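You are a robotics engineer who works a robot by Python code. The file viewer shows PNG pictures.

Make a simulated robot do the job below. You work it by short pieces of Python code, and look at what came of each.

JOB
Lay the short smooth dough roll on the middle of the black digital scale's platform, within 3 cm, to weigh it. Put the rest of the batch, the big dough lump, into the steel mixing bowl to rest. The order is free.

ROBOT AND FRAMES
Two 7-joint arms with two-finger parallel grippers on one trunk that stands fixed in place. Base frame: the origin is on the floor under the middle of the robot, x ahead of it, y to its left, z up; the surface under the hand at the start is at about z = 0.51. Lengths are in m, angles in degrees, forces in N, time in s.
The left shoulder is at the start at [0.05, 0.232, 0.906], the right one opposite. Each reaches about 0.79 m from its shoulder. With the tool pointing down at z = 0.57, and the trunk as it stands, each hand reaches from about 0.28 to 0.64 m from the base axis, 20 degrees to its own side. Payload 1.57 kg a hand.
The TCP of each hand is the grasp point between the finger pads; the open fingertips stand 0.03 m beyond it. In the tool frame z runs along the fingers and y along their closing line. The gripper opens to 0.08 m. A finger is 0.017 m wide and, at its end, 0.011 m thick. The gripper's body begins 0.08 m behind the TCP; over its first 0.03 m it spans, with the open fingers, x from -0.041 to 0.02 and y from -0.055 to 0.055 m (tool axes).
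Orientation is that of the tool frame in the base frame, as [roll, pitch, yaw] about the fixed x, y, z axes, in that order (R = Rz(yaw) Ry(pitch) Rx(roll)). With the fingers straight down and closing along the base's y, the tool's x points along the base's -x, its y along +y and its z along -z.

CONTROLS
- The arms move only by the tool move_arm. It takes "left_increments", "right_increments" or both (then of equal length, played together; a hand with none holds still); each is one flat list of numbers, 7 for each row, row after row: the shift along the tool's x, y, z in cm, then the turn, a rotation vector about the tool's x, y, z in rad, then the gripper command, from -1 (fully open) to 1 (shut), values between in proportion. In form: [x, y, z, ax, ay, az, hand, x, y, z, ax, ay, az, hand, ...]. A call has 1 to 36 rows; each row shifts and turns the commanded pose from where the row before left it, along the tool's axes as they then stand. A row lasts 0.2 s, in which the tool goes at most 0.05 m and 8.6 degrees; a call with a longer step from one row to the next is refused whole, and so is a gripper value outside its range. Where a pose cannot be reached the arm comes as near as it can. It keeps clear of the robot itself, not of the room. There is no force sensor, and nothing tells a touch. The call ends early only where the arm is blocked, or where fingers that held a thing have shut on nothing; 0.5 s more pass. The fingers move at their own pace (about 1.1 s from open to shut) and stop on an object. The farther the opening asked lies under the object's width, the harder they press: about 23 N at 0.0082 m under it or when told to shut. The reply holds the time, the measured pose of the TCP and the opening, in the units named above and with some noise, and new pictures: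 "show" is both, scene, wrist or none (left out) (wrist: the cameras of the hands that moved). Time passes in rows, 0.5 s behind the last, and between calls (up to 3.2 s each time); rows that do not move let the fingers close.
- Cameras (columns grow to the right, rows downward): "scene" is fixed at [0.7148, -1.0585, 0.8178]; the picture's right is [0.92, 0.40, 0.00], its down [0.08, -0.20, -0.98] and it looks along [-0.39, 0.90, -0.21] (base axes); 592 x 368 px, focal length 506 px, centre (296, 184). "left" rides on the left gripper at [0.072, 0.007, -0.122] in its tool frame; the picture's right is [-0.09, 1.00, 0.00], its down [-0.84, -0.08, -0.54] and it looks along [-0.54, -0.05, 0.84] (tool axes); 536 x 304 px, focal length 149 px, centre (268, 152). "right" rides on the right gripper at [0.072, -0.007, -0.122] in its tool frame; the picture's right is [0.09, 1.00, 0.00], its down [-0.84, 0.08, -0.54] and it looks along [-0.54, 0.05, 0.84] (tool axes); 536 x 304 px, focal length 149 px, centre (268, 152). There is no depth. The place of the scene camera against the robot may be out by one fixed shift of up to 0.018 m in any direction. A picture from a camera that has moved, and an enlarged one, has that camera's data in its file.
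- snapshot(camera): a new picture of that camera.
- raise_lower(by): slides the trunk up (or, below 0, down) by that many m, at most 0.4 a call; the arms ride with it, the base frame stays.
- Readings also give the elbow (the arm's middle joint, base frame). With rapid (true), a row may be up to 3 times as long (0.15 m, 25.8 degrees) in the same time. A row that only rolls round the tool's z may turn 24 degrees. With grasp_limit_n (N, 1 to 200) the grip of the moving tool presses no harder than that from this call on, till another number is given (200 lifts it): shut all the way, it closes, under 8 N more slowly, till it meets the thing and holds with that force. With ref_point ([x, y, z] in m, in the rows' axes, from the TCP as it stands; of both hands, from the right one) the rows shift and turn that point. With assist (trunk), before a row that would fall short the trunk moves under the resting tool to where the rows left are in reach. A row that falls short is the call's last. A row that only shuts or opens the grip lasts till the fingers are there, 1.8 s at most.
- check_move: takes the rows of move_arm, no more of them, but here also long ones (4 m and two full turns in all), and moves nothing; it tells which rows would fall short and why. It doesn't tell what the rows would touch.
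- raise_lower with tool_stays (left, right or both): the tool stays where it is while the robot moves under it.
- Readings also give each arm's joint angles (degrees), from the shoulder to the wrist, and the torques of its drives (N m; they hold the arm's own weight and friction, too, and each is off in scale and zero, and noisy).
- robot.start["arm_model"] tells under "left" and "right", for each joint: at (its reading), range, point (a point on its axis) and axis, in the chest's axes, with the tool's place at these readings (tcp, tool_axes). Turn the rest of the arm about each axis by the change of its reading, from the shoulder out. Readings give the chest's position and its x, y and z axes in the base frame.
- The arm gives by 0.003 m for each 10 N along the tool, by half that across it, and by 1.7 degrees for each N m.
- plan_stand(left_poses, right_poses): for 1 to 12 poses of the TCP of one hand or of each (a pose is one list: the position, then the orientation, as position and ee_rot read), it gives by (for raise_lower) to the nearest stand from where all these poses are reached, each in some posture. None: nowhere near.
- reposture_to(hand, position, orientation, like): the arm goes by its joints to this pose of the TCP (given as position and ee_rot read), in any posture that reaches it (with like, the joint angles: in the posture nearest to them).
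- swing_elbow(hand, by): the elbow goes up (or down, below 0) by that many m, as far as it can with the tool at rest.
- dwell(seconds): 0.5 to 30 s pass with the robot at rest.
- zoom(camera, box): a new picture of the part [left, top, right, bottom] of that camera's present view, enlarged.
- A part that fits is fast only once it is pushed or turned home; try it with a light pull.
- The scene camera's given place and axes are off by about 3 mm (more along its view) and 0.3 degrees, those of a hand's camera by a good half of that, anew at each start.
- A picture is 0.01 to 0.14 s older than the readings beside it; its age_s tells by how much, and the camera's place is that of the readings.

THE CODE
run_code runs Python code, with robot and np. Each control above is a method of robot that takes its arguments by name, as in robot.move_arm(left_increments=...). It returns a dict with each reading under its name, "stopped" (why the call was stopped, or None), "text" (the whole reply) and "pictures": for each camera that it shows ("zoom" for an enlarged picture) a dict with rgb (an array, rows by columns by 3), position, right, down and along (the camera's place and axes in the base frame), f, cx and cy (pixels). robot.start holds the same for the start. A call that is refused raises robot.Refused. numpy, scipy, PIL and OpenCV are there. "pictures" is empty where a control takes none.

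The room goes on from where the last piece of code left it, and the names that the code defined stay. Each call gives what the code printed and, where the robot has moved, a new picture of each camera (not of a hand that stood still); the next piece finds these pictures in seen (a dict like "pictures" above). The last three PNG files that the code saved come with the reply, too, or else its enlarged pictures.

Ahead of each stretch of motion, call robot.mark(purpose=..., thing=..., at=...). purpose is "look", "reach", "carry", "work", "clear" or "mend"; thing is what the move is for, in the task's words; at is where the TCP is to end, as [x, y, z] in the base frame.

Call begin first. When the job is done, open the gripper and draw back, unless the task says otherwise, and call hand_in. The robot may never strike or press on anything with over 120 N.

Request:
begin()

```text
The code runs in /workdir/runs/start0.
time_s: 0.0
left_position: [0.3449, -0.0458, 0.8524]
left_ee_rot: [180.0, 0.0, -180.0]
left_opening: 0.0801
left_joint angles: [94.9, -0.4, -64.6, 91.2, 95.9, -115.2, 94.0]
left_joint torques: [11.45, 0.26, 4.91, -0.44, 0.0, 0.02, -0.02]
left_elbow: [0.3428, 0.2102, 0.9365]
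right_position: [0.3459, -0.453, 0.7602]
right_ee_rot: [-180.0, 0.0, -179.9]
right_opening: 0.0799
right_joint angles: [23.3, 81.1, -4.3, 107.9, 87.8, -110.8, 19.6]
right_joint torques: [6.34, 12.34, 4.85, 0.59, 0.03, -0.1, 0.01]
right_elbow: [0.0859, -0.5234, 0.8701]
trunk travel left (down, up): [-0.074, 0.369]
chest position: [0.0004, -0.0001, 0.9063]
chest axes: [[1.0, 0.0, 0.0], [0.0, 1.0, 0.0], [0.0, 0.0, 1.0]]
at 0 s; pictures: scene, right, left
```

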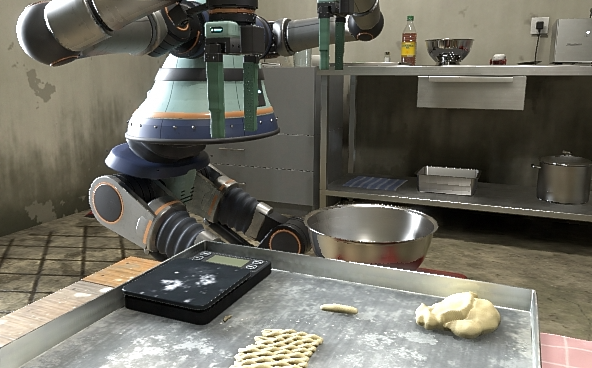

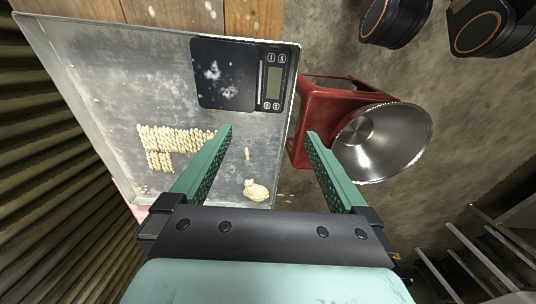

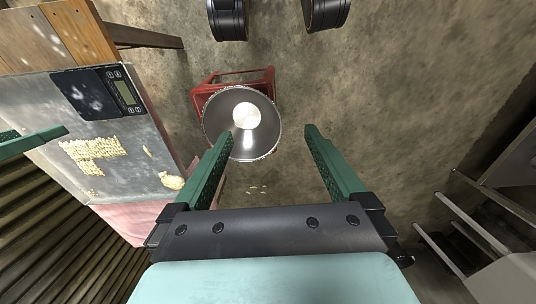

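```python
from PIL import Image
S=robot.start
print(S.keys())
for k,p in S['pictures'].items():
    print(k,{a:(b if a!='rgb' else b.shape) for a,b in p.items()})
print(S['arm_model'])
z1=robot.zoom(camera='scene',box=[300,260,520,368])
z2=robot.zoom(camera='scene',box=[100,230,320,368])
z3=robot.zoom(camera='scene',box=[280,180,480,300])
print(z1['text'])
```

```text
dict_keys(['stopped', 'text', 'time_s', 'left_position', 'left_ee_rot', 'left_opening', 'left_joint angles', 'left_joint torques', 'left_elbow', 'right_position', 'right_ee_rot', 'right_opening', 'right_joint angles', 'right_joint torques', 'right_elbow', 'trunk travel left (down, up)', 'chest position', 'chest axes', 'pictures', 'arm_model'])
scene {'position': array([ 0.7148, -1.0585,  0.8178]), 'right': array([0.917 , 0.3988, 0.    ]), 'down': array([ 0.0848, -0.1951, -0.9771]), 'along': array([-0.3897,  0.8961, -0.2127]), 'f': 505.5, 'cx': 296.0, 'cy': 184.0, 'age_s': 0.042, 'rgb': (368, 592, 3)}
right {'position': array([ 0.2716, -0.4586,  0.8822]), 'right': array([-0.0939,  0.9956, -0.0038]), 'down': array([0.8363, 0.081 , 0.5422]), 'along': array([ 0.5402,  0.0477, -0.8402]), 'f': 149.2, 'cx': 268.0, 'cy': 152.0, 'age_s': 0.028, 'rgb': (304, 536, 3)}
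left {'position': array([ 0.2708, -0.0393,  0.9747]), 'right': array([ 0.0905,  0.9959, -0.0011]), 'down': array([ 0.8366, -0.0755,  0.5426]), 'along': array([ 0.5403, -0.05  , -0.84  ]), 'f': 149.2, 'cx': 268.0, 'cy': 152.0, 'age_s': 0.02, 'rgb': (304, 536, 3)}
{'left': {'at': [94.86, -0.38, -64.59, 91.18, 95.93, -115.17, 93.98], 'range': [[-66.0, 170.0], [-23.0, 147.0], [-147.0, 147.0], [2.0, 144.0], [-164.0, 164.0], [-115.0, 115.0], [-172.0, 172.0]], 'point': [[0.05, 0.1677, 0.0], [0.05, 0.2321, 0.0], [0.138, 0.2315, 0.0075], [0.3426, 0.2121, 0.0335], [0.3568, 0.1292, 0.0742], [0.3446, -0.0458, 0.1566], [0.3446, -0.0458, 0.1016]], 'axis': [[0.0, -1.0, 0.0], [-0.0848, 0.0, 0.9964], [-0.9964, 0.0067, -0.0848], [0.0737, -0.4291, -0.9002], [0.0629, 0.9029, -0.4253], [-0.9976, 0.0695, 0.0], [0.0, 0.0, 1.0]], 'slides': [False, False, False, False, False, False, False], 'tcp': [0.3446, -0.0458, -0.0534], 'tool_axes': [[-1.0, 0.0, 0.0], [0.0, 1.0, 0.0], [0.0, 0.0, -1.0]]}, 'right': {'at': [23.35, 81.09, -4.31, 107.9, 87.78, -110.8, 19.59], 'range': [[-66.0, 170.0], [-23.0, 147.0], [-147.0, 147.0], [2.0, 144.0], [-164.0, 164.0], [-115.0, 115.0], [-172.0, 172.0]], 'point': [[0.05, -0.1677, 0.0], [0.05, -0.2321, 0.0], [0.0554, -0.3194, -0.0126], [0.087, -0.5228, -0.0353], [0.1742, -0.5128, -0.0037], [0.3448, -0.4519, 0.0651], [0.3449, -0.4519, 0.0101]], 'axis': [[0.0, -1.0, 0.0], [-0.9181, 0.0, -0.3963], [0.0613, -0.9879, -0.1421], [-0.3214, -0.1544, 0.9343], [0.8804, 0.3147, 0.3549], [0.3361, -0.9418, 0.0014], [0.0002, -0.0014, -1.0]], 'slides': [False, False, False, False, False, False, False], 'tcp': [0.3449, -0.4522, -0.1449], 'tool_axes': [[-1.0, -0.0009, -0.0002], [-0.0009, 1.0, -0.0014], [0.0002, -0.0014, -1.0]]}}
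2.69 times; it has an f, cx and cy of its own
at 0 s; pictures: 002_zoom.png, 003_zoom.png, 004_zoom.png
```

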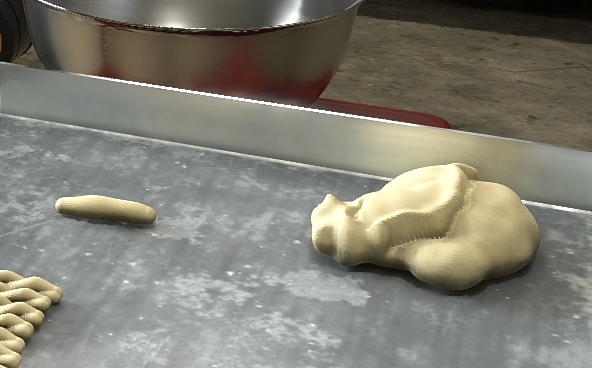

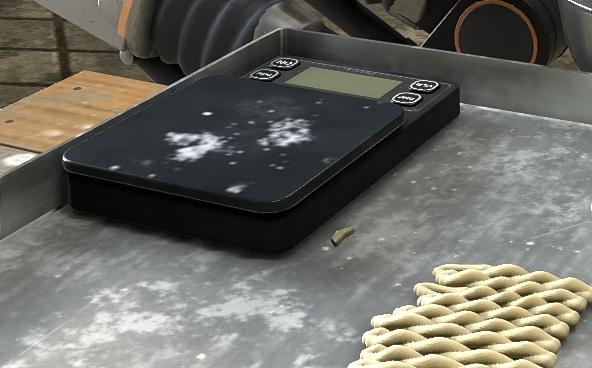

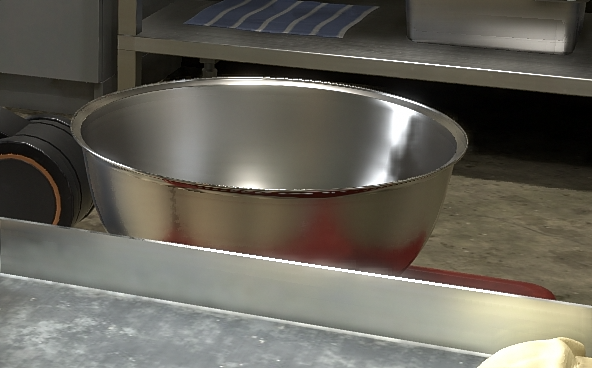

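```python
def zm(cam,box):
    r=robot.zoom(camera=cam,box=box); p=r['pictures']['zoom']
    print(cam,box,{a:(b if a!='rgb' else b.shape) for a,b in p.items()})
    return p
Z1=z1['pictures']['zoom'];Z2=z2['pictures']['zoom'];Z3=z3['pictures']['zoom']
for p in (Z1,Z2,Z3): print({a:(b if a!='rgb' else b.shape) for a,b in p.items()})
R1=zm('right',[205,135,311,215])
R2=zm('right',[170,25,320,125])
R3=zm('right',[290,80,460,200])
```

```text
{'position': array([ 0.7148, -1.0585,  0.8178]), 'right': array([0.917 , 0.3988, 0.    ]), 'down': array([ 0.0848, -0.1951, -0.9771]), 'along': array([-0.3897,  0.8961, -0.2127]), 'f': 1360.4, 'cx': -10.8, 'cy': -127.1, 'age_s': 0.042, 'rgb': (368, 592, 3)}
{'position': array([ 0.7148, -1.0585,  0.8178]), 'right': array([0.917 , 0.3988, 0.    ]), 'down': array([ 0.0848, -0.1951, -0.9771]), 'along': array([-0.3897,  0.8961, -0.2127]), 'f': 1348.1, 'cx': 525.3, 'cy': -122.7, 'age_s': 0.042, 'rgb': (368, 592, 3)}
{'position': array([ 0.7148, -1.0585,  0.8178]), 'right': array([0.917 , 0.3988, 0.    ]), 'down': array([ 0.0848, -0.1951, -0.9771]), 'along': array([-0.3897,  0.8961, -0.2127]), 'f': 1496.4, 'cx': 47.4, 'cy': 18.2, 'age_s': 0.042, 'rgb': (368, 592, 3)}
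right [205, 135, 311, 215] {'position': array([ 0.2716, -0.4586,  0.8822]), 'right': array([-0.0939,  0.9956, -0.0038]), 'down': array([0.8363, 0.081 , 0.5422]), 'along': array([ 0.5402,  0.0477, -0.8402]), 'f': 566.8, 'cx': 306.0, 'cy': 64.6, 'age_s': 0.028, 'rgb': (304, 536, 3)}
right [170, 25, 320, 125] {'position': array([ 0.2716, -0.4586,  0.8822]), 'right': array([-0.0939,  0.9956, -0.0038]), 'down': array([0.8363, 0.081 , 0.5422]), 'along': array([ 0.5402,  0.0477, -0.8402]), 'f': 453.4, 'cx': 337.9, 'cy': 386.1, 'age_s': 0.028, 'rgb': (304, 536, 3)}
right [290, 80, 460, 200] {'position': array([ 0.2716, -0.4586,  0.8822]), 'right': array([-0.0939,  0.9956, -0.0038]), 'down': array([0.8363, 0.081 , 0.5422]), 'along': array([ 0.5402,  0.0477, -0.8402]), 'f': 377.9, 'cx': -3.1, 'cy': 182.4, 'age_s': 0.028, 'rgb': (304, 536, 3)}
at 0 s; pictures: 005_zoom.png, 006_zoom.png, 007_zoom.png
```

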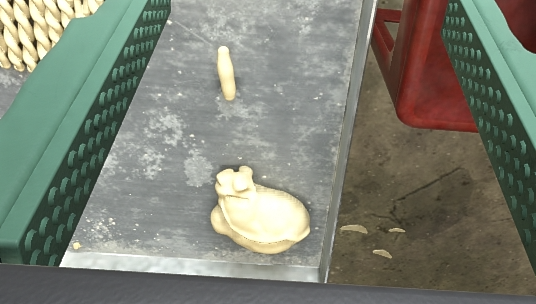

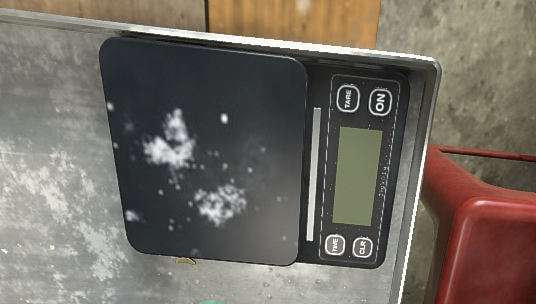

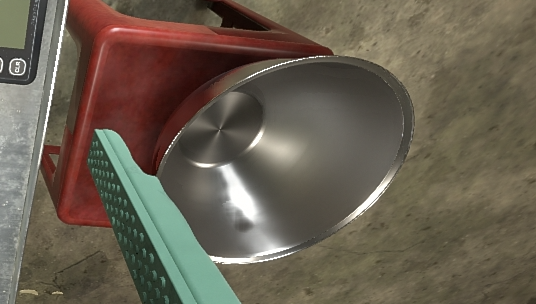

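```python
L1=zm('left',[110,130,216,200])
L2=zm('left',[40,50,170,135])
L3=zm('left',[175,70,315,170])
```

```text
left [110, 130, 216, 200] {'position': array([ 0.2708, -0.0393,  0.9747]), 'right': array([ 0.0905,  0.9959, -0.0011]), 'down': array([ 0.8366, -0.0755,  0.5426]), 'along': array([ 0.5403, -0.05  , -0.84  ]), 'f': 647.8, 'cx': 724.0, 'cy': 95.5, 'age_s': 0.02, 'rgb': (304, 536, 3)}
left [40, 50, 170, 135] {'position': array([ 0.2708, -0.0393,  0.9747]), 'right': array([ 0.0905,  0.9959, -0.0011]), 'down': array([ 0.8366, -0.0755,  0.5426]), 'along': array([ 0.5403, -0.05  , -0.84  ]), 'f': 533.5, 'cx': 851.0, 'cy': 364.8, 'age_s': 0.02, 'rgb': (304, 536, 3)}
left [175, 70, 315, 170] {'position': array([ 0.2708, -0.0393,  0.9747]), 'right': array([ 0.0905,  0.9959, -0.0011]), 'down': array([ 0.8366, -0.0755,  0.5426]), 'along': array([ 0.5403, -0.05  , -0.84  ]), 'f': 453.4, 'cx': 337.9, 'cy': 249.3, 'age_s': 0.02, 'rgb': (304, 536, 3)}
at 0 s; pictures: 008_zoom.png, 009_zoom.png, 010_zoom.png
```

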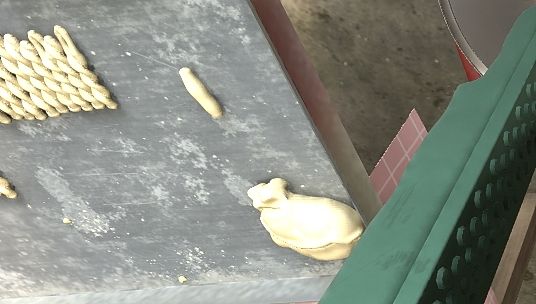

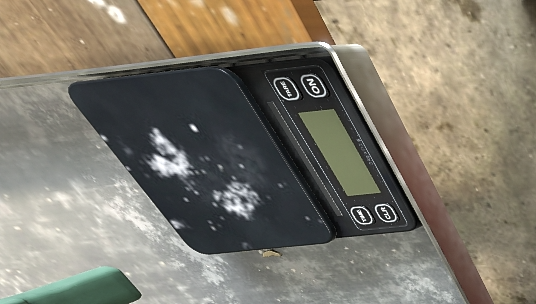

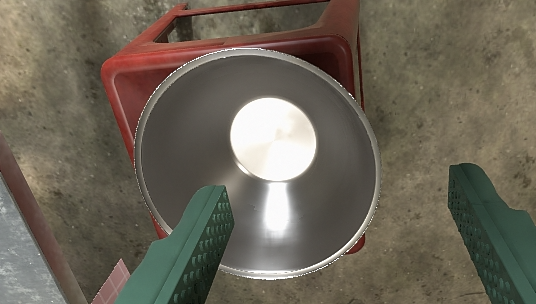

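```python
np.set_printoptions(precision=4,suppress=True)
def ray(p,u,v):
    d=np.array(p['along'])+np.array(p['right'])*(u-p['cx'])/p['f']+np.array(p['down'])*(v-p['cy'])/p['f']
    return np.array(p['position']),d/np.linalg.norm(d)
def tri(*obs):
    A=np.zeros((3,3));b=np.zeros(3);rs=[]
    for p,u,v in obs:
        o,d=ray(p,u,v);M=np.eye(3)-np.outer(d,d);A+=M;b+=M@o;rs.append((o,M))
    x=np.linalg.solve(A,b)
    return x,[round(float(np.linalg.norm(M@(x-o))),4) for o,M in rs]
def onz(p,u,v,z):
    o,d=ray(p,u,v);return o+d*(z-o[2])/d[2]
def proj(p,x):
    d=np.array(x)-p['position'];w=d@p['along']
    return np.array([p['cx']+p['f']*(d@p['right'])/w,p['cy']+p['f']*(d@p['down'])/w])
print('roll a',tri((R1,223,47),(L1,183,69)),tri((R1,223,47),(L1,183,69),(Z1,56,205)))
print('roll b',tri((R1,231,100),(L1,219,117)),tri((R1,231,100),(L1,219,117),(Z1,156,216)))
print('flour dot',tri((R2,224,118),(L2,193,128)),tri((R2,224,118),(L2,193,128),(Z2,207,114)))
print('ON',tri((R2,380,102),(L2,313,86)),tri((R2,380,102),(L2,313,86),(Z2,284,63)))
print('CLR',tri((R2,362,247),(L2,386,213)),tri((R2,362,247),(L2,386,213),(Z2,424,85)))
print('crumb',tri((R1,77,245),(L1,183,279)))
print('bowl bottom',tri((R3,220,129),(L3,273,139)))
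print('lump nub',tri((R1,245,170),(L1,279,182)))
```

```text
roll a (array([ 0.496 , -0.5013,  0.5209]), [0.0015, 0.0015]) (array([ 0.4985, -0.4988,  0.523 ]), [0.0052, 0.0023, 0.0073])
roll b (array([ 0.5428, -0.494 ,  0.5232]), [0.0014, 0.0014]) (array([ 0.5463, -0.4926,  0.5238]), [0.0047, 0.0029, 0.0072])
flour dot (array([ 0.2925, -0.5306,  0.5486]), [0.001, 0.001]) (array([ 0.2955, -0.5266,  0.5507]), [0.0054, 0.0025, 0.0077])
ON (array([ 0.2746, -0.4327,  0.5396]), [0.0008, 0.0008]) (array([ 0.2778, -0.4292,  0.5422]), [0.0055, 0.0026, 0.0078])
CLR (array([ 0.3678, -0.4328,  0.5384]), [0.001, 0.001]) (array([ 0.3706, -0.4295,  0.5414]), [0.0057, 0.0026, 0.008])
crumb (array([ 0.7364, -0.6395,  0.5176]), [0.0017, 0.0017])
bowl bottom (array([ 0.4584, -0.14  ,  0.4129]), [0.0004, 0.0004])
lump nub (array([ 0.6199, -0.4806,  0.5191]), [0.0011, 0.0011])
at 0 s; pictures: none, as the robot has not moved
```

```python
from scipy.optimize import least_squares
pts=[((R1,223,47),(L1,183,69),(Z1,56,205)),((R1,231,100),(L1,219,117),(Z1,156,216)),((R2,224,118),(L2,193,128),(Z2,207,114)),((R2,380,102),(L2,313,86),(Z2,284,63)),((R2,362,247),(L2,386,213),(Z2,424,85)),((R2,347,98),(L2,286,89),(Z2,264,75)),((R2,334,245),(L2,361,215),(Z2,406,99))]
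def res(s):
    r=[]
    for a,b,c in pts:
        x,_=tri(a,b);p=dict(c[0]);p['position']=p['position']+s
        r+=list(proj(p,x)-np.array(c[1:]))
    return np.r_[r,s*100]
sol=least_squares(res,np.zeros(3));print(sol.x,sol.fun)
SH=sol.x
def sc(p):
    p=dict(p);p['position']=np.array([0.7148,-1.0585,0.8178])+SH;return p
Z1s,Z2s,Z3s=sc(Z1),sc(Z2),sc(Z3)
for a,b,c in pts: print(tri(a,b,(sc(c[0]),)+c[1:]))
# bowl rim
rimL=[(135,165),(256,48),(381,170),(275,279),(170,76),(349,94),(353,243)]
rimR=[(414,110),(340,56),(240,263),(350,222),(200,110),(392,170),(270,62)]
rimS=[(71,125),(467,143),(270,77),(290,193)]
def res(q):
    r=[]
    for p,l in ((L3,rimL),(R3,rimR),(Z3s,rimS)):
        th=np.linspace(0,2*np.pi,720)
        C=np.array([proj(p,[q[0]+q[3]*np.cos(t),q[1]+q[3]*np.sin(t),q[2]]) for t in th])
        for uv in l: r.append(np.min(np.linalg.norm(C-uv,axis=1)))
    return r
sol=least_squares(res,[0.458,-0.14,0.52,0.13],diff_step=1e-3);print('bowl',sol.x,sol.fun)
for n,uv in dict(a=(100,35),b=(308,57),c=(297,266),d=(128,254)).items(): print(n,onz(R2,*uv,0.549))
print([onz(L2,*uv,0.549) for uv in [(63,82),(226,66),(337,242),(197,255)]])
A1=zm('scene',[405,280,510,345]);A2=zm('right',[232,168,282,208]);A3=zm('left',[150,162,194,196])
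```

```text
[-0.0076 -0.0107 -0.001 ] [ 1.3934  1.402  -0.3264 -2.6067  0.0606 -2.5627 -0.1214 -0.0508 -0.3144
  2.9569 -0.7314  0.3431 -0.2244  1.0021 -0.7564 -1.0686 -0.105 ]
(array([ 0.4956, -0.5011,  0.5214]), [0.0013, 0.0016, 0.0003])
(array([ 0.5432, -0.4944,  0.5225]), [0.0013, 0.0015, 0.0003])
(array([ 0.2926, -0.5311,  0.5476]), [0.0011, 0.001, 0.0003])
(array([ 0.2746, -0.4326,  0.5397]), [0.0008, 0.0008, 0.0001])
(array([ 0.3676, -0.4323,  0.5396]), [0.0013, 0.0011, 0.0004])
(array([ 0.2746, -0.4537,  0.5394]), [0.001, 0.0008, 0.0003])
(array([ 0.3678, -0.4537,  0.5393]), [0.0007, 0.0006, 0.0002])
bowl [ 0.4597 -0.1408  0.5343  0.1286] [1.5404 0.3496 0.2492 1.0549 2.306  0.5358 0.7559 2.0979 0.2115 0.2739
 0.5226 0.4906 5.1539 5.1471 0.8407 1.0159 4.2687 0.7547]
a [ 0.2562 -0.6009  0.549 ]
b [ 0.2552 -0.4793  0.549 ]
c [ 0.3824 -0.4801  0.549 ]
d [ 0.3853 -0.6047  0.549 ]
[array([ 0.2569, -0.5992,  0.549 ]), array([ 0.258 , -0.4769,  0.549 ]), array([ 0.3859, -0.4775,  0.549 ]), array([ 0.386 , -0.6016,  0.549 ])]
scene [405, 280, 510, 345] {'position': array([ 0.7148, -1.0585,  0.8178]), 'right': array([0.917 , 0.3988, 0.    ]), 'down': array([ 0.0848, -0.1951, -0.9771]), 'along': array([-0.3897,  0.8961, -0.2127]), 'f': 2850.3, 'cx': -614.6, 'cy': -540.5, 'age_s': 0.042, 'rgb': (368, 592, 3)}
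right [232, 168, 282, 208] {'position': array([ 0.2716, -0.4586,  0.8822]), 'right': array([-0.0939,  0.9956, -0.0038]), 'down': array([0.8363, 0.081 , 0.5422]), 'along': array([ 0.5402,  0.0477, -0.8402]), 'f': 1133.6, 'cx': 351.6, 'cy': -121.6, 'age_s': 0.028, 'rgb': (304, 536, 3)}
left [150, 162, 194, 196] {'position': array([ 0.2708, -0.0393,  0.9747]), 'right': array([ 0.0905,  0.9959, -0.0011]), 'down': array([ 0.8366, -0.0755,  0.5426]), 'along': array([ 0.5403, -0.05  , -0.84  ]), 'f': 1333.6, 'cx': 1126.4, 'cy': -89.4, 'age_s': 0.02, 'rgb': (304, 536, 3)}
at 0 s; pictures: 011_zoom.png, 012_zoom.png, 013_zoom.png
```

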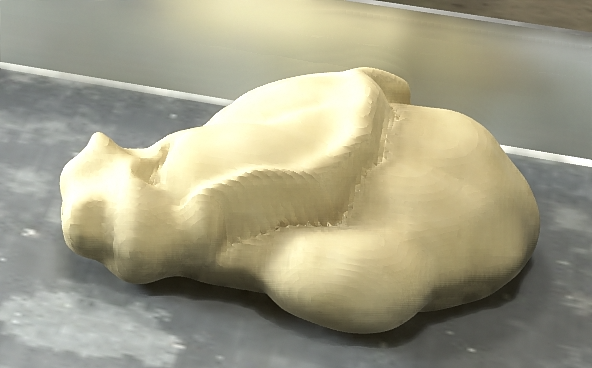

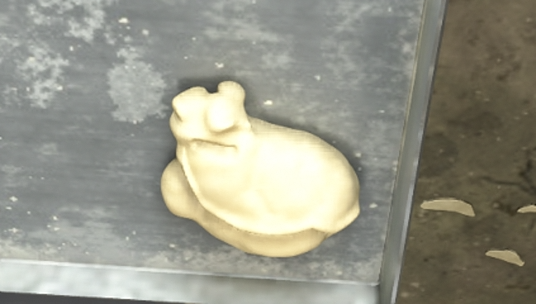

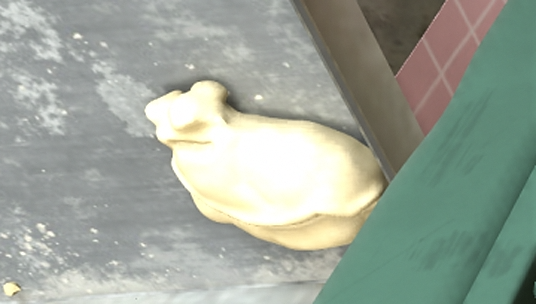

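```python
import cv2
A1s=sc(A1)
def projN(p,X):
    d=X-p['position'];w=d@p['along']
    return np.stack([p['cx']+p['f']*(d@p['right'])/w,p['cy']+p['f']*(d@p['down'])/w],-1)
polyS=[(60,180),(85,148),(97,131),(122,148),(150,147),(165,137),(203,125),(230,100),(280,79),(360,67),(395,72),(410,88),(411,104),(470,115),(510,160),(538,205),(538,245),(510,283),(460,305),(420,312),(395,330),(350,334),(300,320),(265,293),(180,277),(135,284),(105,265),(75,255),(63,235)]
polyR=[(172,100),(195,86),(215,91),(220,82),(236,81),(245,92),(247,116),(300,130),(335,147),(358,180),(360,212),(345,228),(325,238),(310,251),(275,257),(240,250),(210,235),(190,218),(172,212),(161,190),(165,168),(177,157),(171,125)]
polyL=[(145,108),(170,92),(188,91),(195,82),(215,80),(227,90),(224,104),(240,114),(310,121),(350,135),(375,158),(390,185),(380,212),(350,244),(305,250),(260,238),(230,223),(210,220),(195,202),(172,170),(172,150),(157,137),(155,124)]
def mask(p,poly):
    m=np.zeros(p['rgb'].shape[:2],np.uint8);cv2.fillPoly(m,[np.array(poly,np.int32)],1);return m
xs=np.arange(0.58,0.76,0.001);ys=np.arange(-0.55,-0.37,0.001);zs=np.arange(0.514,0.6,0.001)
G=np.stack(np.meshgrid(xs,ys,zs,indexing='ij'),-1)
def carve(views):
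    ok=np.ones(G.shape[:3],bool)
    for p,m in views:
        uv=np.round(projN(p,G)).astype(int);h,w=m.shape
        ins=(uv[...,0]>=0)&(uv[...,0]<w)&(uv[...,1]>=0)&(uv[...,1]<h)
        ok&=ins&(m[uv[...,1].clip(0,h-1),uv[...,0].clip(0,w-1)]>0)
    return ok
views=[(A1s,mask(A1,polyS)),(A2,mask(A2,polyR)),(A3,mask(A3,polyL))]
ok=carve(views);P=G[ok];print(P.min(0),P.max(0),P.mean(0),len(P)/1000,'cm3')
def hmap(ok,name):
    H=np.where(ok.any(2),(ok*zs).max(2),0.51)
    im=cv2.applyColorMap(((H-0.51)/0.06*255).clip(0,255).astype(np.uint8),cv2.COLORMAP_JET)
    im=cv2.resize(im,None,fx=4,fy=4,interpolation=cv2.INTER_NEAREST)
    for i in range(0,180,20):
        cv2.line(im,(0,i*4),(720,i*4),(255,255,255),1);cv2.line(im,(i*4,0),(i*4,720),(255,255,255),1)
        cv2.putText(im,'%.2f'%xs[i],(0,i*4+14),0,0.45,(255,255,255));cv2.putText(im,'%.2f'%ys[i],(i*4,712),0,0.45,(255,255,255))
    cv2.imwrite(name,im)
hmap(ok,'h.png')
for a in range(-90,90,10):
    d=np.array([np.cos(np.radians(a)),np.sin(np.radians(a)),0]);t=P@d;print(a,round(t.max()-t.min(),4))
# tray edges
print('floor edge +y',onz(Z1s,0,115,0.515),onz(Z1s,592,213,0.515),onz(R1,318,266,0.515),onz(R1,360,0,0.515))
print('floor edge +x',onz(R1,68,251,0.515),onz(R1,318,266,0.515))
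for z in (0.54,0.55,0.56): print(z,onz(Z1s,0,63,z),onz(Z1s,592,158,z),onz(R1,328,280,z),onz(R1,376,0,z))
```

```text
[ 0.612 -0.509  0.514] [ 0.71  -0.418  0.56 ] [ 0.6654 -0.4657  0.5307] 171.032 cm3
-90 0.091
-80 0.0919
-70 0.093
-60 0.0915
-50 0.0878
-40 0.0844
-30 0.086
-20 0.0914
-10 0.096
0 0.098
10 0.1022
20 0.1065
30 0.108
40 0.1069
50 0.1049
60 0.1035
70 0.1007
80 0.0948
floor edge +y [ 0.4205 -0.3944  0.515 ] [ 0.7322 -0.393   0.515 ] [ 0.7453 -0.4033  0.515 ] [ 0.449  -0.4043  0.515 ]
floor edge +x [ 0.7469 -0.6497  0.515 ] [ 0.7453 -0.4033  0.515 ]
0.54 [ 0.4136 -0.3782  0.54  ] [ 0.73   -0.3851  0.54  ] [ 0.7325 -0.3954  0.54  ] [ 0.4359 -0.3974  0.54  ]
0.55 [ 0.4242 -0.4031  0.55  ] [ 0.7292 -0.4098  0.55  ] [ 0.7191 -0.3973  0.55  ] [ 0.4311 -0.3992  0.55  ]
0.56 [ 0.4348 -0.4281  0.56  ] [ 0.7284 -0.4345  0.56  ] [ 0.7056 -0.3991  0.56  ] [ 0.4263 -0.401   0.56  ]
at 0 s; pictures: h.png
```

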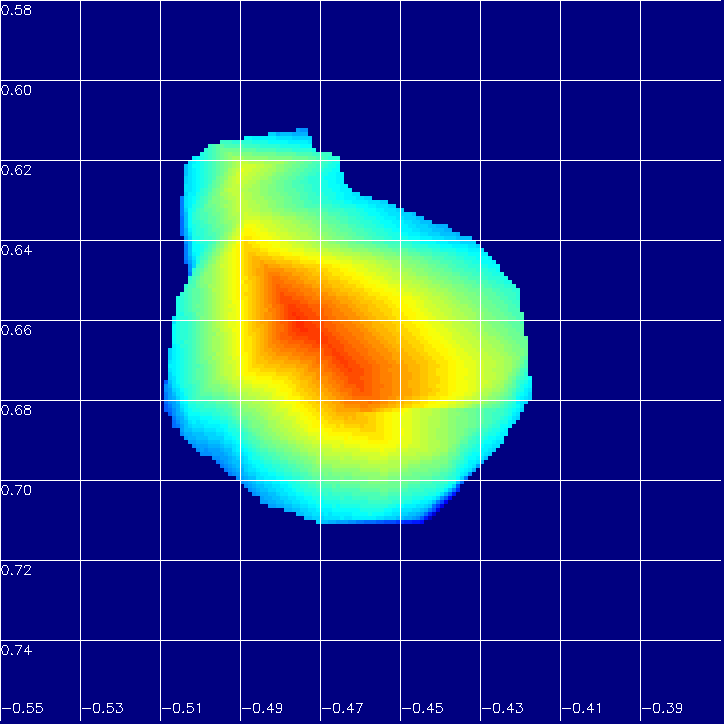

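```python
from scipy.spatial.transform import Rotation as Rot, Slerp
def eul(R): return Rot.from_matrix(R).as_euler('xyz',degrees=True)
def mat(e): return Rot.from_euler('xyz',e,degrees=True).as_matrix()
R0=np.diag([-1.,1,-1])
def Rz(a): return Rot.from_euler('z',a,degrees=True).as_matrix()
def Ry(a): return Rot.from_euler('y',a,degrees=True).as_matrix()
def Rx(a): return Rot.from_euler('x',a,degrees=True).as_matrix()
def ori(head,tilt=0,roll=0): return Rz(head)@Ry(-tilt)@R0@Rz(roll)
print(ori(0,30))
def pose(p,R): return [float(v) for v in p]+[float(v) for v in eul(R)]
base=[pose([0.5194,-0.4978,0.547],ori(8)),pose([0.321,-0.54,0.581],ori(0))]
print(robot.plan_stand(right_poses=base)['text'])
for h,t in [(0,30),(0,40),(15,35),(20,45),(25,45),(30,50)]:
    R=ori(h,t);p=np.array([0.665,-0.466,0.52])-0.03*R[:,2]
    print(h,t,robot.plan_stand(right_poses=base+[pose(p,R)])['text'])
B1=zm('right',[225,138,285,178]);B2=zm('left',[125,135,180,172]);B3=zm('scene',[305,285,415,350])
```

```text
[[-0.866  0.     0.5  ]
 [ 0.     1.     0.   ]
 [-0.5    0.    -0.866]]
by: None
0 30 by: None
0 40 by: None
15 35 by: None
20 45 by: None
25 45 by: None
30 50 by: None
right [225, 138, 285, 178] {'position': array([ 0.2716, -0.4586,  0.8822]), 'right': array([-0.0939,  0.9956, -0.0038]), 'down': array([0.8363, 0.081 , 0.5422]), 'along': array([ 0.5402,  0.0477, -0.8402]), 'f': 1133.6, 'cx': 366.8, 'cy': 106.4, 'age_s': 0.028, 'rgb': (304, 536, 3)}
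left [125, 135, 180, 172] {'position': array([ 0.2708, -0.0393,  0.9747]), 'right': array([ 0.0905,  0.9959, -0.0011]), 'down': array([ 0.8366, -0.0755,  0.5426]), 'along': array([ 0.5403, -0.05  , -0.84  ]), 'f': 1225.5, 'cx': 1217.0, 'cy': 139.7, 'age_s': 0.02, 'rgb': (304, 536, 3)}
scene [305, 285, 415, 350] {'position': array([ 0.7148, -1.0585,  0.8178]), 'right': array([0.917 , 0.3988, 0.    ]), 'down': array([ 0.0848, -0.1951, -0.9771]), 'along': array([-0.3897,  0.8961, -0.2127]), 'f': 2720.7, 'cx': -48.4, 'cy': -534.5, 'age_s': 0.042, 'rgb': (368, 592, 3)}
at 0 s; pictures: scene, 021_zoom.png, 022_zoom.png, 023_zoom.png
```

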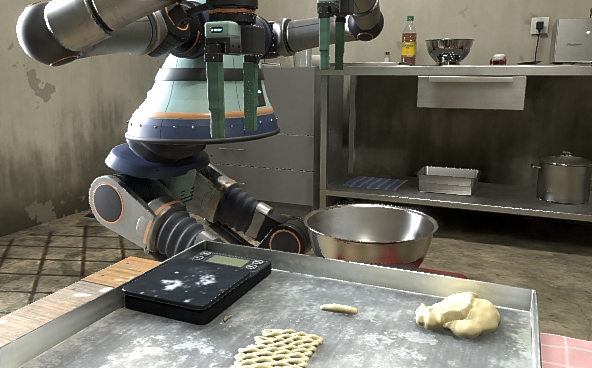

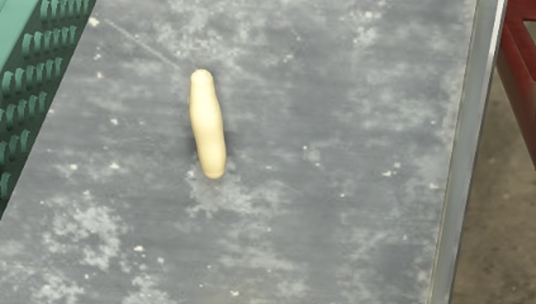

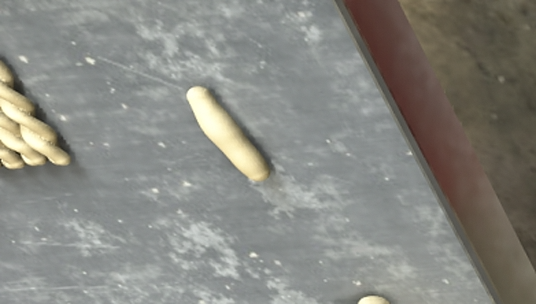

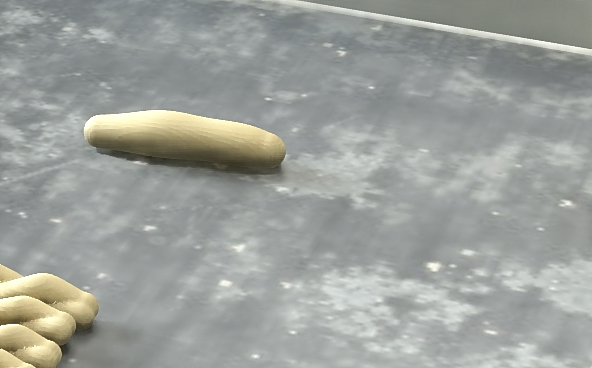

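```python
B3s=sc(B3)
print('specks',tri((B1,94,21),(B2,90,60)),tri((B1,139,248),(B2,253,254),(B3s,433,267)),tri((B1,114,166),(B2,155,190),(B3s,225,283)),tri((B1,306,148),(B2,331,141),(B3s,342,52)))
print('roll',tri((B1,201,76),(B2,197,94),(B3s,95,131)),tri((B1,213,168),(B2,258,171),(B3s,270,151)))
for P_ in base: print(P_,robot.plan_stand(right_poses=[P_]))
for h,t in [(8,10),(8,20),(8,30)]:
    R=ori(h,t);p=np.array([0.5194,-0.4978,0.52])-0.03*R[:,2]
    print('roll',h,t,robot.plan_stand(right_poses=[pose(p,R)])['text'])
for h,t in [(-20,25),(-20,35),(0,30),(0,40),(15,35),(20,45),(25,45),(30,50)]:
    R=ori(h,t);p=np.array([0.665,-0.466,0.52])-0.03*R[:,2]
    print(h,t,robot.plan_stand(right_poses=[pose(p,R)])['text'])
```

```text
specks (array([ 0.48  , -0.5409,  0.5176]), [0.0012, 0.0012]) (array([ 0.5865, -0.5259,  0.5176]), [0.0011, 0.0012, 0.0002]) (array([ 0.5449, -0.542 ,  0.5176]), [0.0067, 0.0067, 0.0044]) (array([ 0.5331, -0.4551,  0.5227]), [0.0088, 0.0053, 0.0138])
roll (array([ 0.4979, -0.5009,  0.5214]), [0.0015, 0.0016, 0.0002]) (array([ 0.5393, -0.4953,  0.5216]), [0.0012, 0.0008, 0.0004])
[0.5194, -0.4978, 0.547, -180.0, 0.0, -172.0] {'stopped': None, 'text': 'by: None', 'by': None, 'pictures': {}}
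[0.321, -0.54, 0.581, 180.0, 0.0, 180.0] {'stopped': None, 'text': 'by: 0.0', 'by': 0.0, 'pictures': {}}
roll 8 10 by: 0.0
roll 8 20 by: 0.0
roll 8 30 by: 0.0
-20 25 by: None
-20 35 by: None
0 30 by: None
0 40 by: None
15 35 by: None
20 45 by: None
25 45 by: None
30 50 by: None
at 0 s; pictures: scene
```

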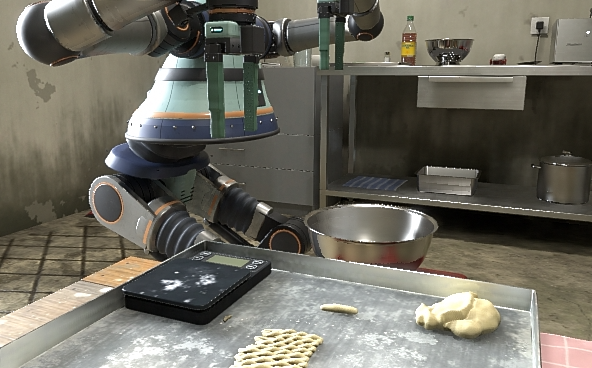

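```python
cur=dict(p=np.array(S['right_position']),R=mat(S['right_ee_rot']))
def rows_for(poses,start=None):
    p,R=(cur['p'],cur['R']) if start is None else start
    out=[]
    for q,Q,g in poses:
        out+=list(R.T@(np.array(q)-p)*100)+list(Rot.from_matrix(R.T@Q).as_rotvec())+[g]
        p,R=np.array(q),Q
    return [float(v) for v in out]
print(robot.check_move(right_increments=rows_for([([0.5194,-0.4978,0.547],ori(8),-1)])))
for h,t in [(-20,25),(-20,35),(-20,45),(-20,55),(0,40),(0,55),(20,45)]:
    R=ori(h,t);p=np.array([0.665,-0.466,0.52])-0.03*R[:,2]
    w=p-0.21*R[:,2]
    print(h,t,np.linalg.norm(w-[0.05,-0.232,0.906]),np.linalg.norm(w-[0.05,-0.232,0.832]),robot.check_move(right_increments=rows_for([(p,R,-1)]))['text'], robot.plan_stand(right_poses=[pose(p,R)])['text'])
```

```text
{'stopped': None, 'text': 'every row is in reach', 'every row is in reach': '', 'pictures': {}}
-20 25 0.5815393084493643 0.5645600232635204 every row is in reach by: None
-20 35 0.5537703808448309 0.5330158677883559 every row is in reach by: None
-20 45 0.5340887258139787 0.5086405409612426 every row is in reach by: 0.0
-20 55 0.5240285513909382 0.4932822292482006 every row is in reach by: 0.0
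0 40 0.5548814136366881 0.5324014292045387 every row is in reach by: None
0 55 0.5398991335414125 0.5101102914252534 every row is in reach by: 0.0
20 45 0.5827338796765127 0.559502642880788 every row is in reach by: None
at 0 s; pictures: scene
```

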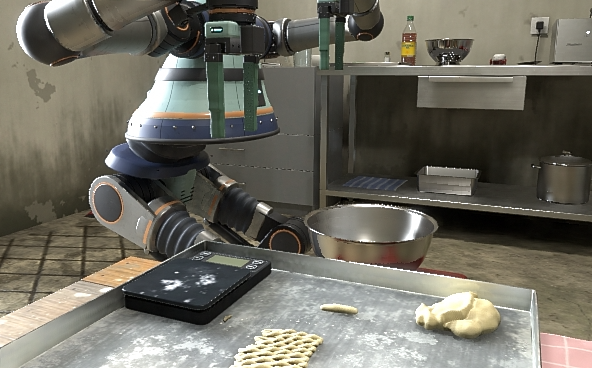

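```python
from scipy.interpolate import PchipInterpolator
cur['g']=-1.0
def gcmd(w): return 1-2*w/0.08
def path(wps,step=0.035,turn=6.5,n=None,ease=True):
    """smooth rows through waypoints (p,R,g), from the commanded pose"""
    W=[(cur['p'],cur['R'],cur['g'])]+[(np.array(p,float),R,g) for p,R,g in wps]
    s=[0]
    for a,b in zip(W[:-1],W[1:]):
        s.append(s[-1]+max(np.linalg.norm(b[0]-a[0])/step,np.degrees(Rot.from_matrix(a[1].T@b[1]).magnitude())/turn,1e-3))
    s=np.array(s)
    if n is None: n=int(np.ceil(s[-1]))+(2 if ease else 0)
    v=np.ones(n)
    if ease and n>=4: v[0]=v[-1]=0.35;v[1]=v[-2]=0.75
    t=np.minimum(np.cumsum(v)/v.sum()*s[-1],s[-1])
    fp=PchipInterpolator(s,np.array([w[0] for w in W]));fr=Slerp(s,Rot.from_matrix([w[1] for w in W]))
    return [(fp(k),fr(k).as_matrix(),float(np.interp(k,s,[w[2] for w in W]))) for k in t]
def play(poses,**kw):
    rows=rows_for(poses)
    c=robot.check_move(right_increments=rows)['text']
    if 'every row is in reach' not in c: print('NOT RUN',c);return None
    r=robot.move_arm(right_increments=rows,**kw)
    if r['stopped']: 
        print('STOPPED',r['stopped']);cur.update(p=np.array(r['right_position']),R=mat(r['right_ee_rot']),g=poses[-1][2])
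    else: cur.update(p=np.array(poses[-1][0]),R=poses[-1][1],g=poses[-1][2])
    print(len(poses),'rows; aim',cur['p'],eul(cur['R']))
    print('\n'.join(l for l in r['text'].split('\n') if not l.startswith('left_') and not l.startswith('chest axes')))
    return r
Rr=ori(8,8)
roll_c=np.array([0.5186,-0.498,0.5215])
tip=np.array([roll_c[0],roll_c[1],0.519])
pre=tip-0.03*Rr[:,2]+[0,0,0.05]
robot.mark(purpose='reach',thing='short smooth dough roll',at=[float(v) for v in tip-0.03*Rr[:,2]])
r=play(path([(pre+[-0.03,0.006,0.045],ori(7,7),gcmd(0.046)),(pre,Rr,gcmd(0.044))]))
```

```text
9 rows; aim [ 0.5145 -0.4986  0.5987] [ 180.    8. -172.]
time_s: 2.2
right_position: [0.5128, -0.4986, 0.5994]
right_ee_rot: [-179.8, 7.8, -172.3]
right_opening: 0.0456
right_joint angles: [48.5, 51.8, -33.3, 60.1, 59.9, -87.7, -13.4]
right_joint torques: [11.47, 8.81, 3.66, 2.85, 0.06, 0.16, 0.08]
right_elbow: [0.2044, -0.4563, 0.7895]
right joints allow a turn about the tool's z of: [230.0, -160.0]
trunk travel left (down, up): [-0.074, 0.369]
chest position: [0.0004, -0.0001, 0.9062]
at 2 s; pictures: scene, right
```

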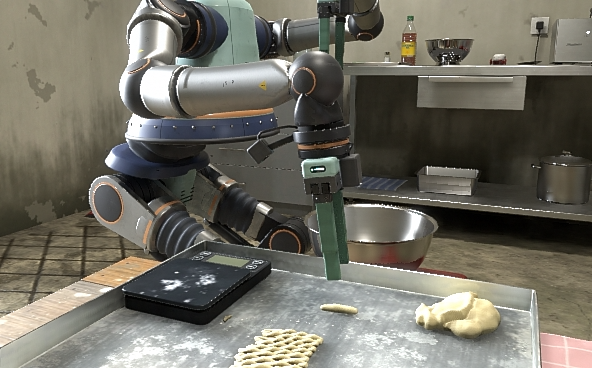

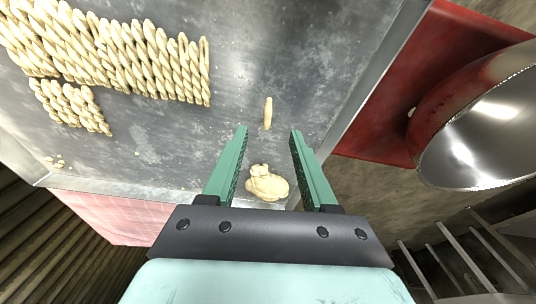

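```python
C1=zm('right',[215,85,321,150]);C2=zm('right',[230,156,304,208]);C3=zm('scene',[280,250,400,325])
C3s=sc(C3)
p=np.array(r['right_position']);R=mat(r['right_ee_rot'])
for sy in (-1,1):
  for sx in (-1,1):
    for w in (0.0228,0.0338):
      X=p+R@[sx*0.0085,sy*w,0.03];print(sy,sx,w,proj(C3s,X),proj(C1,X))
print('roll',[ (proj(C1,X),proj(C3s,X)) for X in ([0.4979,-0.5009,0.5214],[0.5393,-0.4953,0.5216])])
```

```text
right [215, 85, 321, 150] {'position': array([ 0.4275, -0.5159,  0.7101]), 'right': array([-0.2249,  0.9743, -0.0138]), 'down': array([0.7387, 0.1797, 0.6497]), 'along': array([ 0.6354,  0.1359, -0.7601]), 'f': 697.6, 'cx': 268.0, 'cy': 313.4, 'age_s': 0.045, 'rgb': (304, 536, 3)}
right [230, 156, 304, 208] {'position': array([ 0.4275, -0.5159,  0.7101]), 'right': array([-0.2249,  0.9743, -0.0138]), 'down': array([0.7387, 0.1797, 0.6497]), 'along': array([ 0.6354,  0.1359, -0.7601]), 'f': 872.0, 'cx': 273.8, 'cy': -23.4, 'age_s': 0.045, 'rgb': (304, 536, 3)}
scene [280, 250, 400, 325] {'position': array([ 0.7148, -1.0585,  0.8178]), 'right': array([0.917 , 0.3988, 0.    ]), 'down': array([ 0.0848, -0.1951, -0.9771]), 'along': array([-0.3897,  0.8961, -0.2127]), 'f': 2480.5, 'cx': 80.1, 'cy': -323.8, 'age_s': 0.026, 'rgb': (368, 592, 3)}
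-1 -1 0.0228 [302.209  151.7569] [167.6042 244.647 ]
-1 -1 0.0338 [293.6936 168.9943] [121.9785 240.9001]
-1 1 0.0228 [235.5366 153.0616] [168.7755 178.7101]
-1 1 0.0338 [225.9579 170.1804] [120.5353 174.5095]
1 -1 0.0228 [334.6498  86.0884] [353.4716 259.9112]
1 -1 0.0338 [341.8514  71.5105] [397.5351 263.5299]
1 1 0.0228 [272.0522  87.8015] [365.0987 195.8051]
1 1 0.0338 [280.1635  73.3051] [411.595  199.8538]
roll [(array([273.0819,  64.3698]), array([211.6756, 283.2415])), (array([260.0576, 197.1528]), array([369.1539, 302.3655]))]
at 2 s; pictures: 058_zoom.png, 059_zoom.png, 060_zoom.png
```

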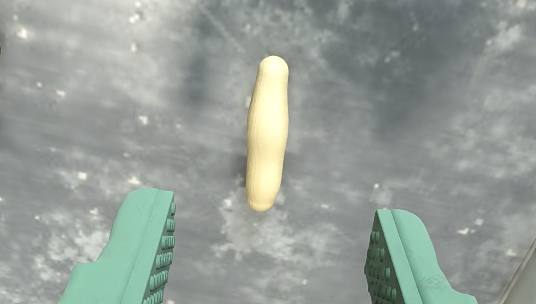

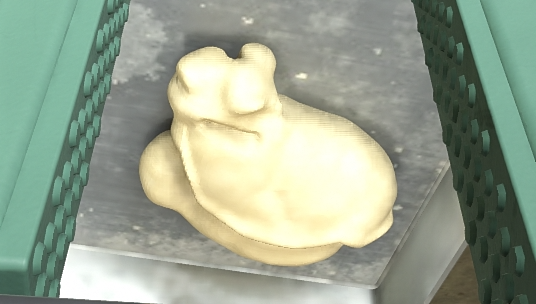

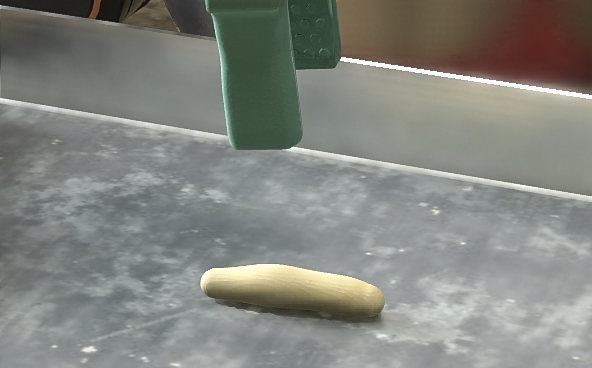

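```python
print(tri((C1,273,68),(C3s,212,283)),tri((C1,262,198),(C3s,369,301)))
print(tri((C1,21,34),(C3s,89,350),(B1,94,21)))
g=np.array([0.5150,-0.4992,0.5440])
r=play(path([(g,Rr,gcmd(0.040))],n=4))
C4=zm('scene',[295,275,395,337])
```

```text
(array([ 0.4984, -0.5009,  0.5218]), [0.0004, 0.0004]) (array([ 0.5392, -0.4947,  0.5218]), [0.0001, 0.0001])
(array([ 0.4884, -0.5533,  0.5253]), [0.0185, 0.0028, 0.0177])
4 rows; aim [ 0.515  -0.4992  0.544 ] [ 180.    8. -172.]
time_s: 3.4
right_position: [0.5148, -0.4996, 0.5451]
right_ee_rot: [179.9, 8.2, -172.2]
right_opening: 0.0397
right_joint angles: [45.1, 48.5, -33.6, 53.8, 58.8, -80.1, -16.5]
right_joint torques: [12.28, 8.62, 3.43, 2.89, 0.01, 0.12, 0.03]
right_elbow: [0.2067, -0.4446, 0.7744]
right joints allow a turn about the tool's z of: [230.0, -160.0]
trunk travel left (down, up): [-0.074, 0.369]
chest position: [0.0004, -0.0001, 0.9062]
scene [295, 275, 395, 337] {'position': array([ 0.7148, -1.0585,  0.8178]), 'right': array([0.917 , 0.3988, 0.    ]), 'down': array([ 0.0848, -0.1951, -0.9771]), 'along': array([-0.3897,  0.8961, -0.2127]), 'f': 2992.8, 'cx': 5.9, 'cy': -538.2, 'age_s': 0.019, 'rgb': (368, 592, 3)}
at 3 s; pictures: scene, right, 063_zoom.png
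```

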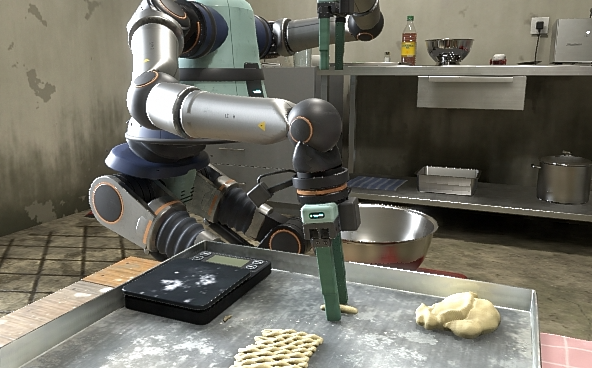

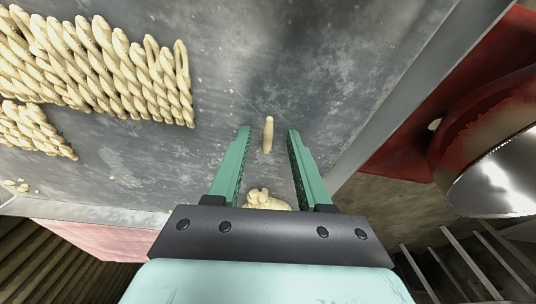

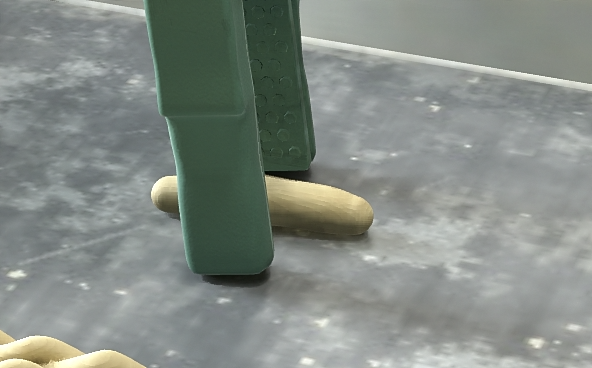

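```python
r=play([(cur['p'],cur['R'],1.0)],grasp_limit_n=5)
C5=zm('scene',[295,275,395,337]);C6=zm('right',[235,105,305,165])
```

```text
1 rows; aim [ 0.515  -0.4992  0.544 ] [ 180.    8. -172.]
time_s: 6.0
right_position: [0.515, -0.4994, 0.5455]
right_ee_rot: [179.9, 8.2, -172.2]
right_opening: 0.0027
right_joint angles: [45.1, 48.5, -33.6, 53.9, 58.8, -80.1, -16.4]
right_joint torques: [12.23, 9.32, 3.65, 2.46, 0.06, 0.11, 0.04]
right_elbow: [0.2067, -0.4446, 0.7744]
right joints allow a turn about the tool's z of: [230.0, -160.0]
trunk travel left (down, up): [-0.074, 0.369]
chest position: [0.0004, -0.0001, 0.9062]
scene [295, 275, 395, 337] {'position': array([ 0.7148, -1.0585,  0.8178]), 'right': array([0.917 , 0.3988, 0.    ]), 'down': array([ 0.0848, -0.1951, -0.9771]), 'along': array([-0.3897,  0.8961, -0.2127]), 'f': 2992.8, 'cx': 5.9, 'cy': -538.2, 'age_s': 0.02, 'rgb': (368, 592, 3)}
right [235, 105, 305, 165] {'position': array([ 0.4275, -0.5198,  0.6559]), 'right': array([-0.2246,  0.9744, -0.0106]), 'down': array([0.7336, 0.1762, 0.6564]), 'along': array([ 0.6414,  0.1397, -0.7543]), 'f': 755.7, 'cx': 257.9, 'cy': 238.1, 'age_s': 0.039, 'rgb': (304, 536, 3)}
at 6 s; pictures: scene, right, 067_zoom.png, 068_zoom.png
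```

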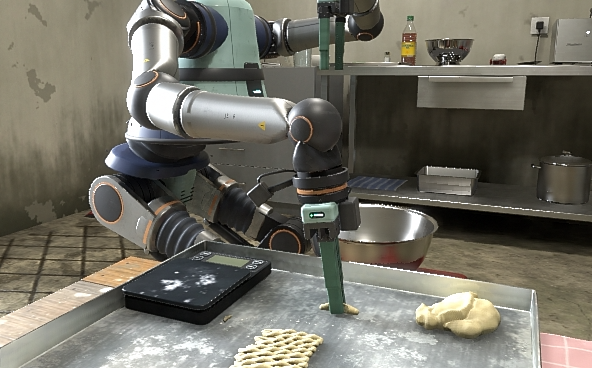

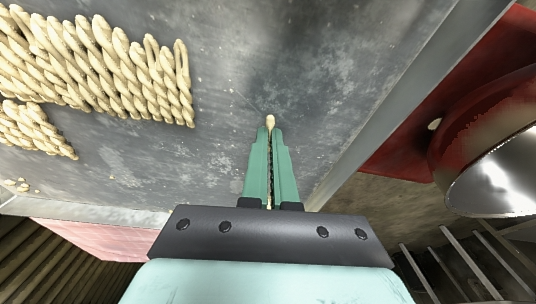

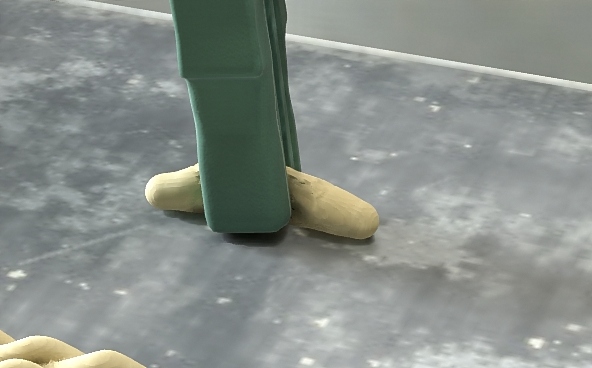

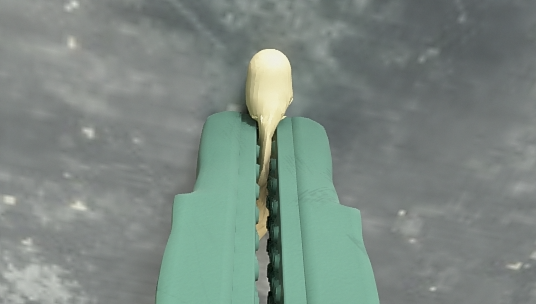

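```python
s_=robot.snapshot(camera='right');print(s_['text'])
C7=zm('right',[245,108,295,160]);C8=zm('left',[125,135,180,172]);C9=zm('scene',[310,290,370,327])
```

```text
taken
right [245, 108, 295, 160] {'position': array([ 0.4275, -0.5198,  0.6559]), 'right': array([-0.2246,  0.9744, -0.0106]), 'down': array([0.7336, 0.1762, 0.6564]), 'along': array([ 0.6414,  0.1397, -0.7543]), 'f': 872.0, 'cx': 256.3, 'cy': 257.2, 'age_s': 0.039, 'rgb': (304, 536, 3)}
left [125, 135, 180, 172] {'position': array([ 0.2708, -0.0393,  0.9747]), 'right': array([ 0.0905,  0.9959, -0.0011]), 'down': array([ 0.8366, -0.0755,  0.5426]), 'along': array([ 0.5403, -0.05  , -0.84  ]), 'f': 1225.5, 'cx': 1217.0, 'cy': 139.7, 'age_s': 0.031, 'rgb': (304, 536, 3)}
scene [310, 290, 370, 327] {'position': array([ 0.7148, -1.0585,  0.8178]), 'right': array([0.917 , 0.3988, 0.    ]), 'down': array([ 0.0848, -0.1951, -0.9771]), 'along': array([-0.3897,  0.8961, -0.2127]), 'f': 4988.0, 'cx': -138.1, 'cy': -1044.4, 'age_s': 0.02, 'rgb': (368, 592, 3)}
at 6 s; pictures: 071_zoom.png, 072_zoom.png, 073_zoom.png
```

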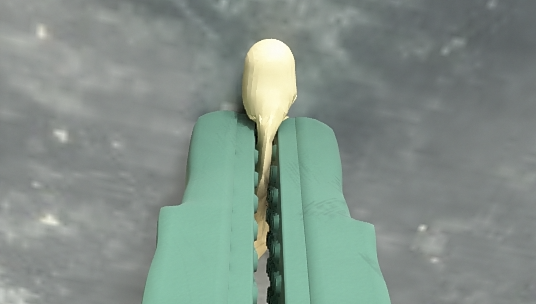

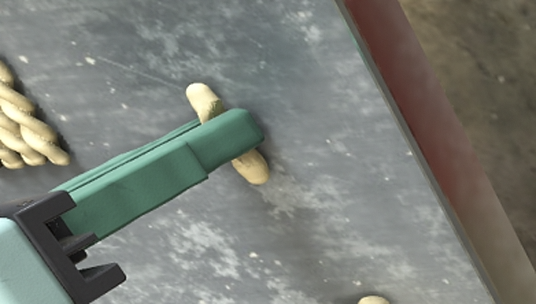

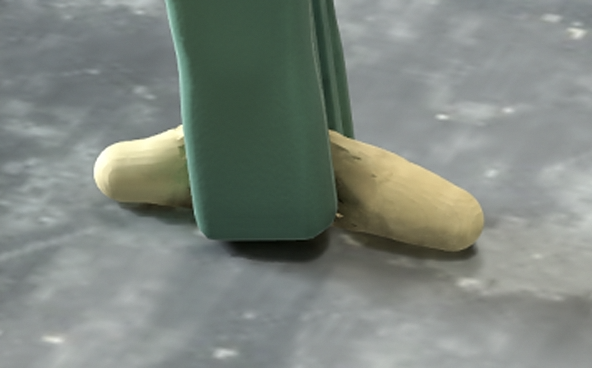

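```python
plat=np.array([0.3205,-0.5405,0.548])
off=cur['p']-np.array([0.5190,-0.4985,0.5165])
place=plat+off+[0,0,0.001]
print(place)
robot.mark(purpose='carry',thing='short smooth dough roll',at=[float(v) for v in place])
r=play(path([(cur['p']+[-0.002,0,0.02],Rr,1.0),(cur['p']+[-0.015,-0.003,0.045],Rr,1.0)],n=5),grasp_limit_n=1.5)
D1=zm('scene',[280,250,390,325]);D2=zm('right',[245,108,295,160])
```

```text
[ 0.3165 -0.5412  0.5765]
5 rows; aim [ 0.5    -0.5022  0.589 ] [ 180.    8. -172.]
time_s: 7.4
right_position: [0.4987, -0.501, 0.5906]
right_ee_rot: [180.0, 8.2, -172.2]
right_opening: 0.0003
right_joint angles: [43.6, 54.2, -31.1, 64.2, 61.3, -86.2, -12.5]
right_joint torques: [12.03, 9.75, 4.28, 2.21, 0.13, -0.01, 0.08]
right_elbow: [0.1876, -0.4669, 0.7874]
right joints allow a turn about the tool's z of: [240.0, -160.0]
trunk travel left (down, up): [-0.074, 0.369]
chest position: [0.0004, -0.0001, 0.9062]
scene [280, 250, 390, 325] {'position': array([ 0.7148, -1.0585,  0.8178]), 'right': array([0.917 , 0.3988, 0.    ]), 'down': array([ 0.0848, -0.1951, -0.9771]), 'along': array([-0.3897,  0.8961, -0.2127]), 'f': 2480.5, 'cx': 104.6, 'cy': -323.8, 'age_s': 0.037, 'rgb': (368, 592, 3)}
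right [245, 108, 295, 160] {'position': array([ 0.4115, -0.5206,  0.7007]), 'right': array([-0.2251,  0.9742, -0.0108]), 'down': array([0.7334, 0.1768, 0.6565]), 'along': array([ 0.6416,  0.1398, -0.7543]), 'f': 872.0, 'cx': 256.3, 'cy': 257.2, 'age_s': 0.023, 'rgb': (304, 536, 3)}
at 7 s; pictures: scene, right, 076_zoom.png, 077_zoom.png
```

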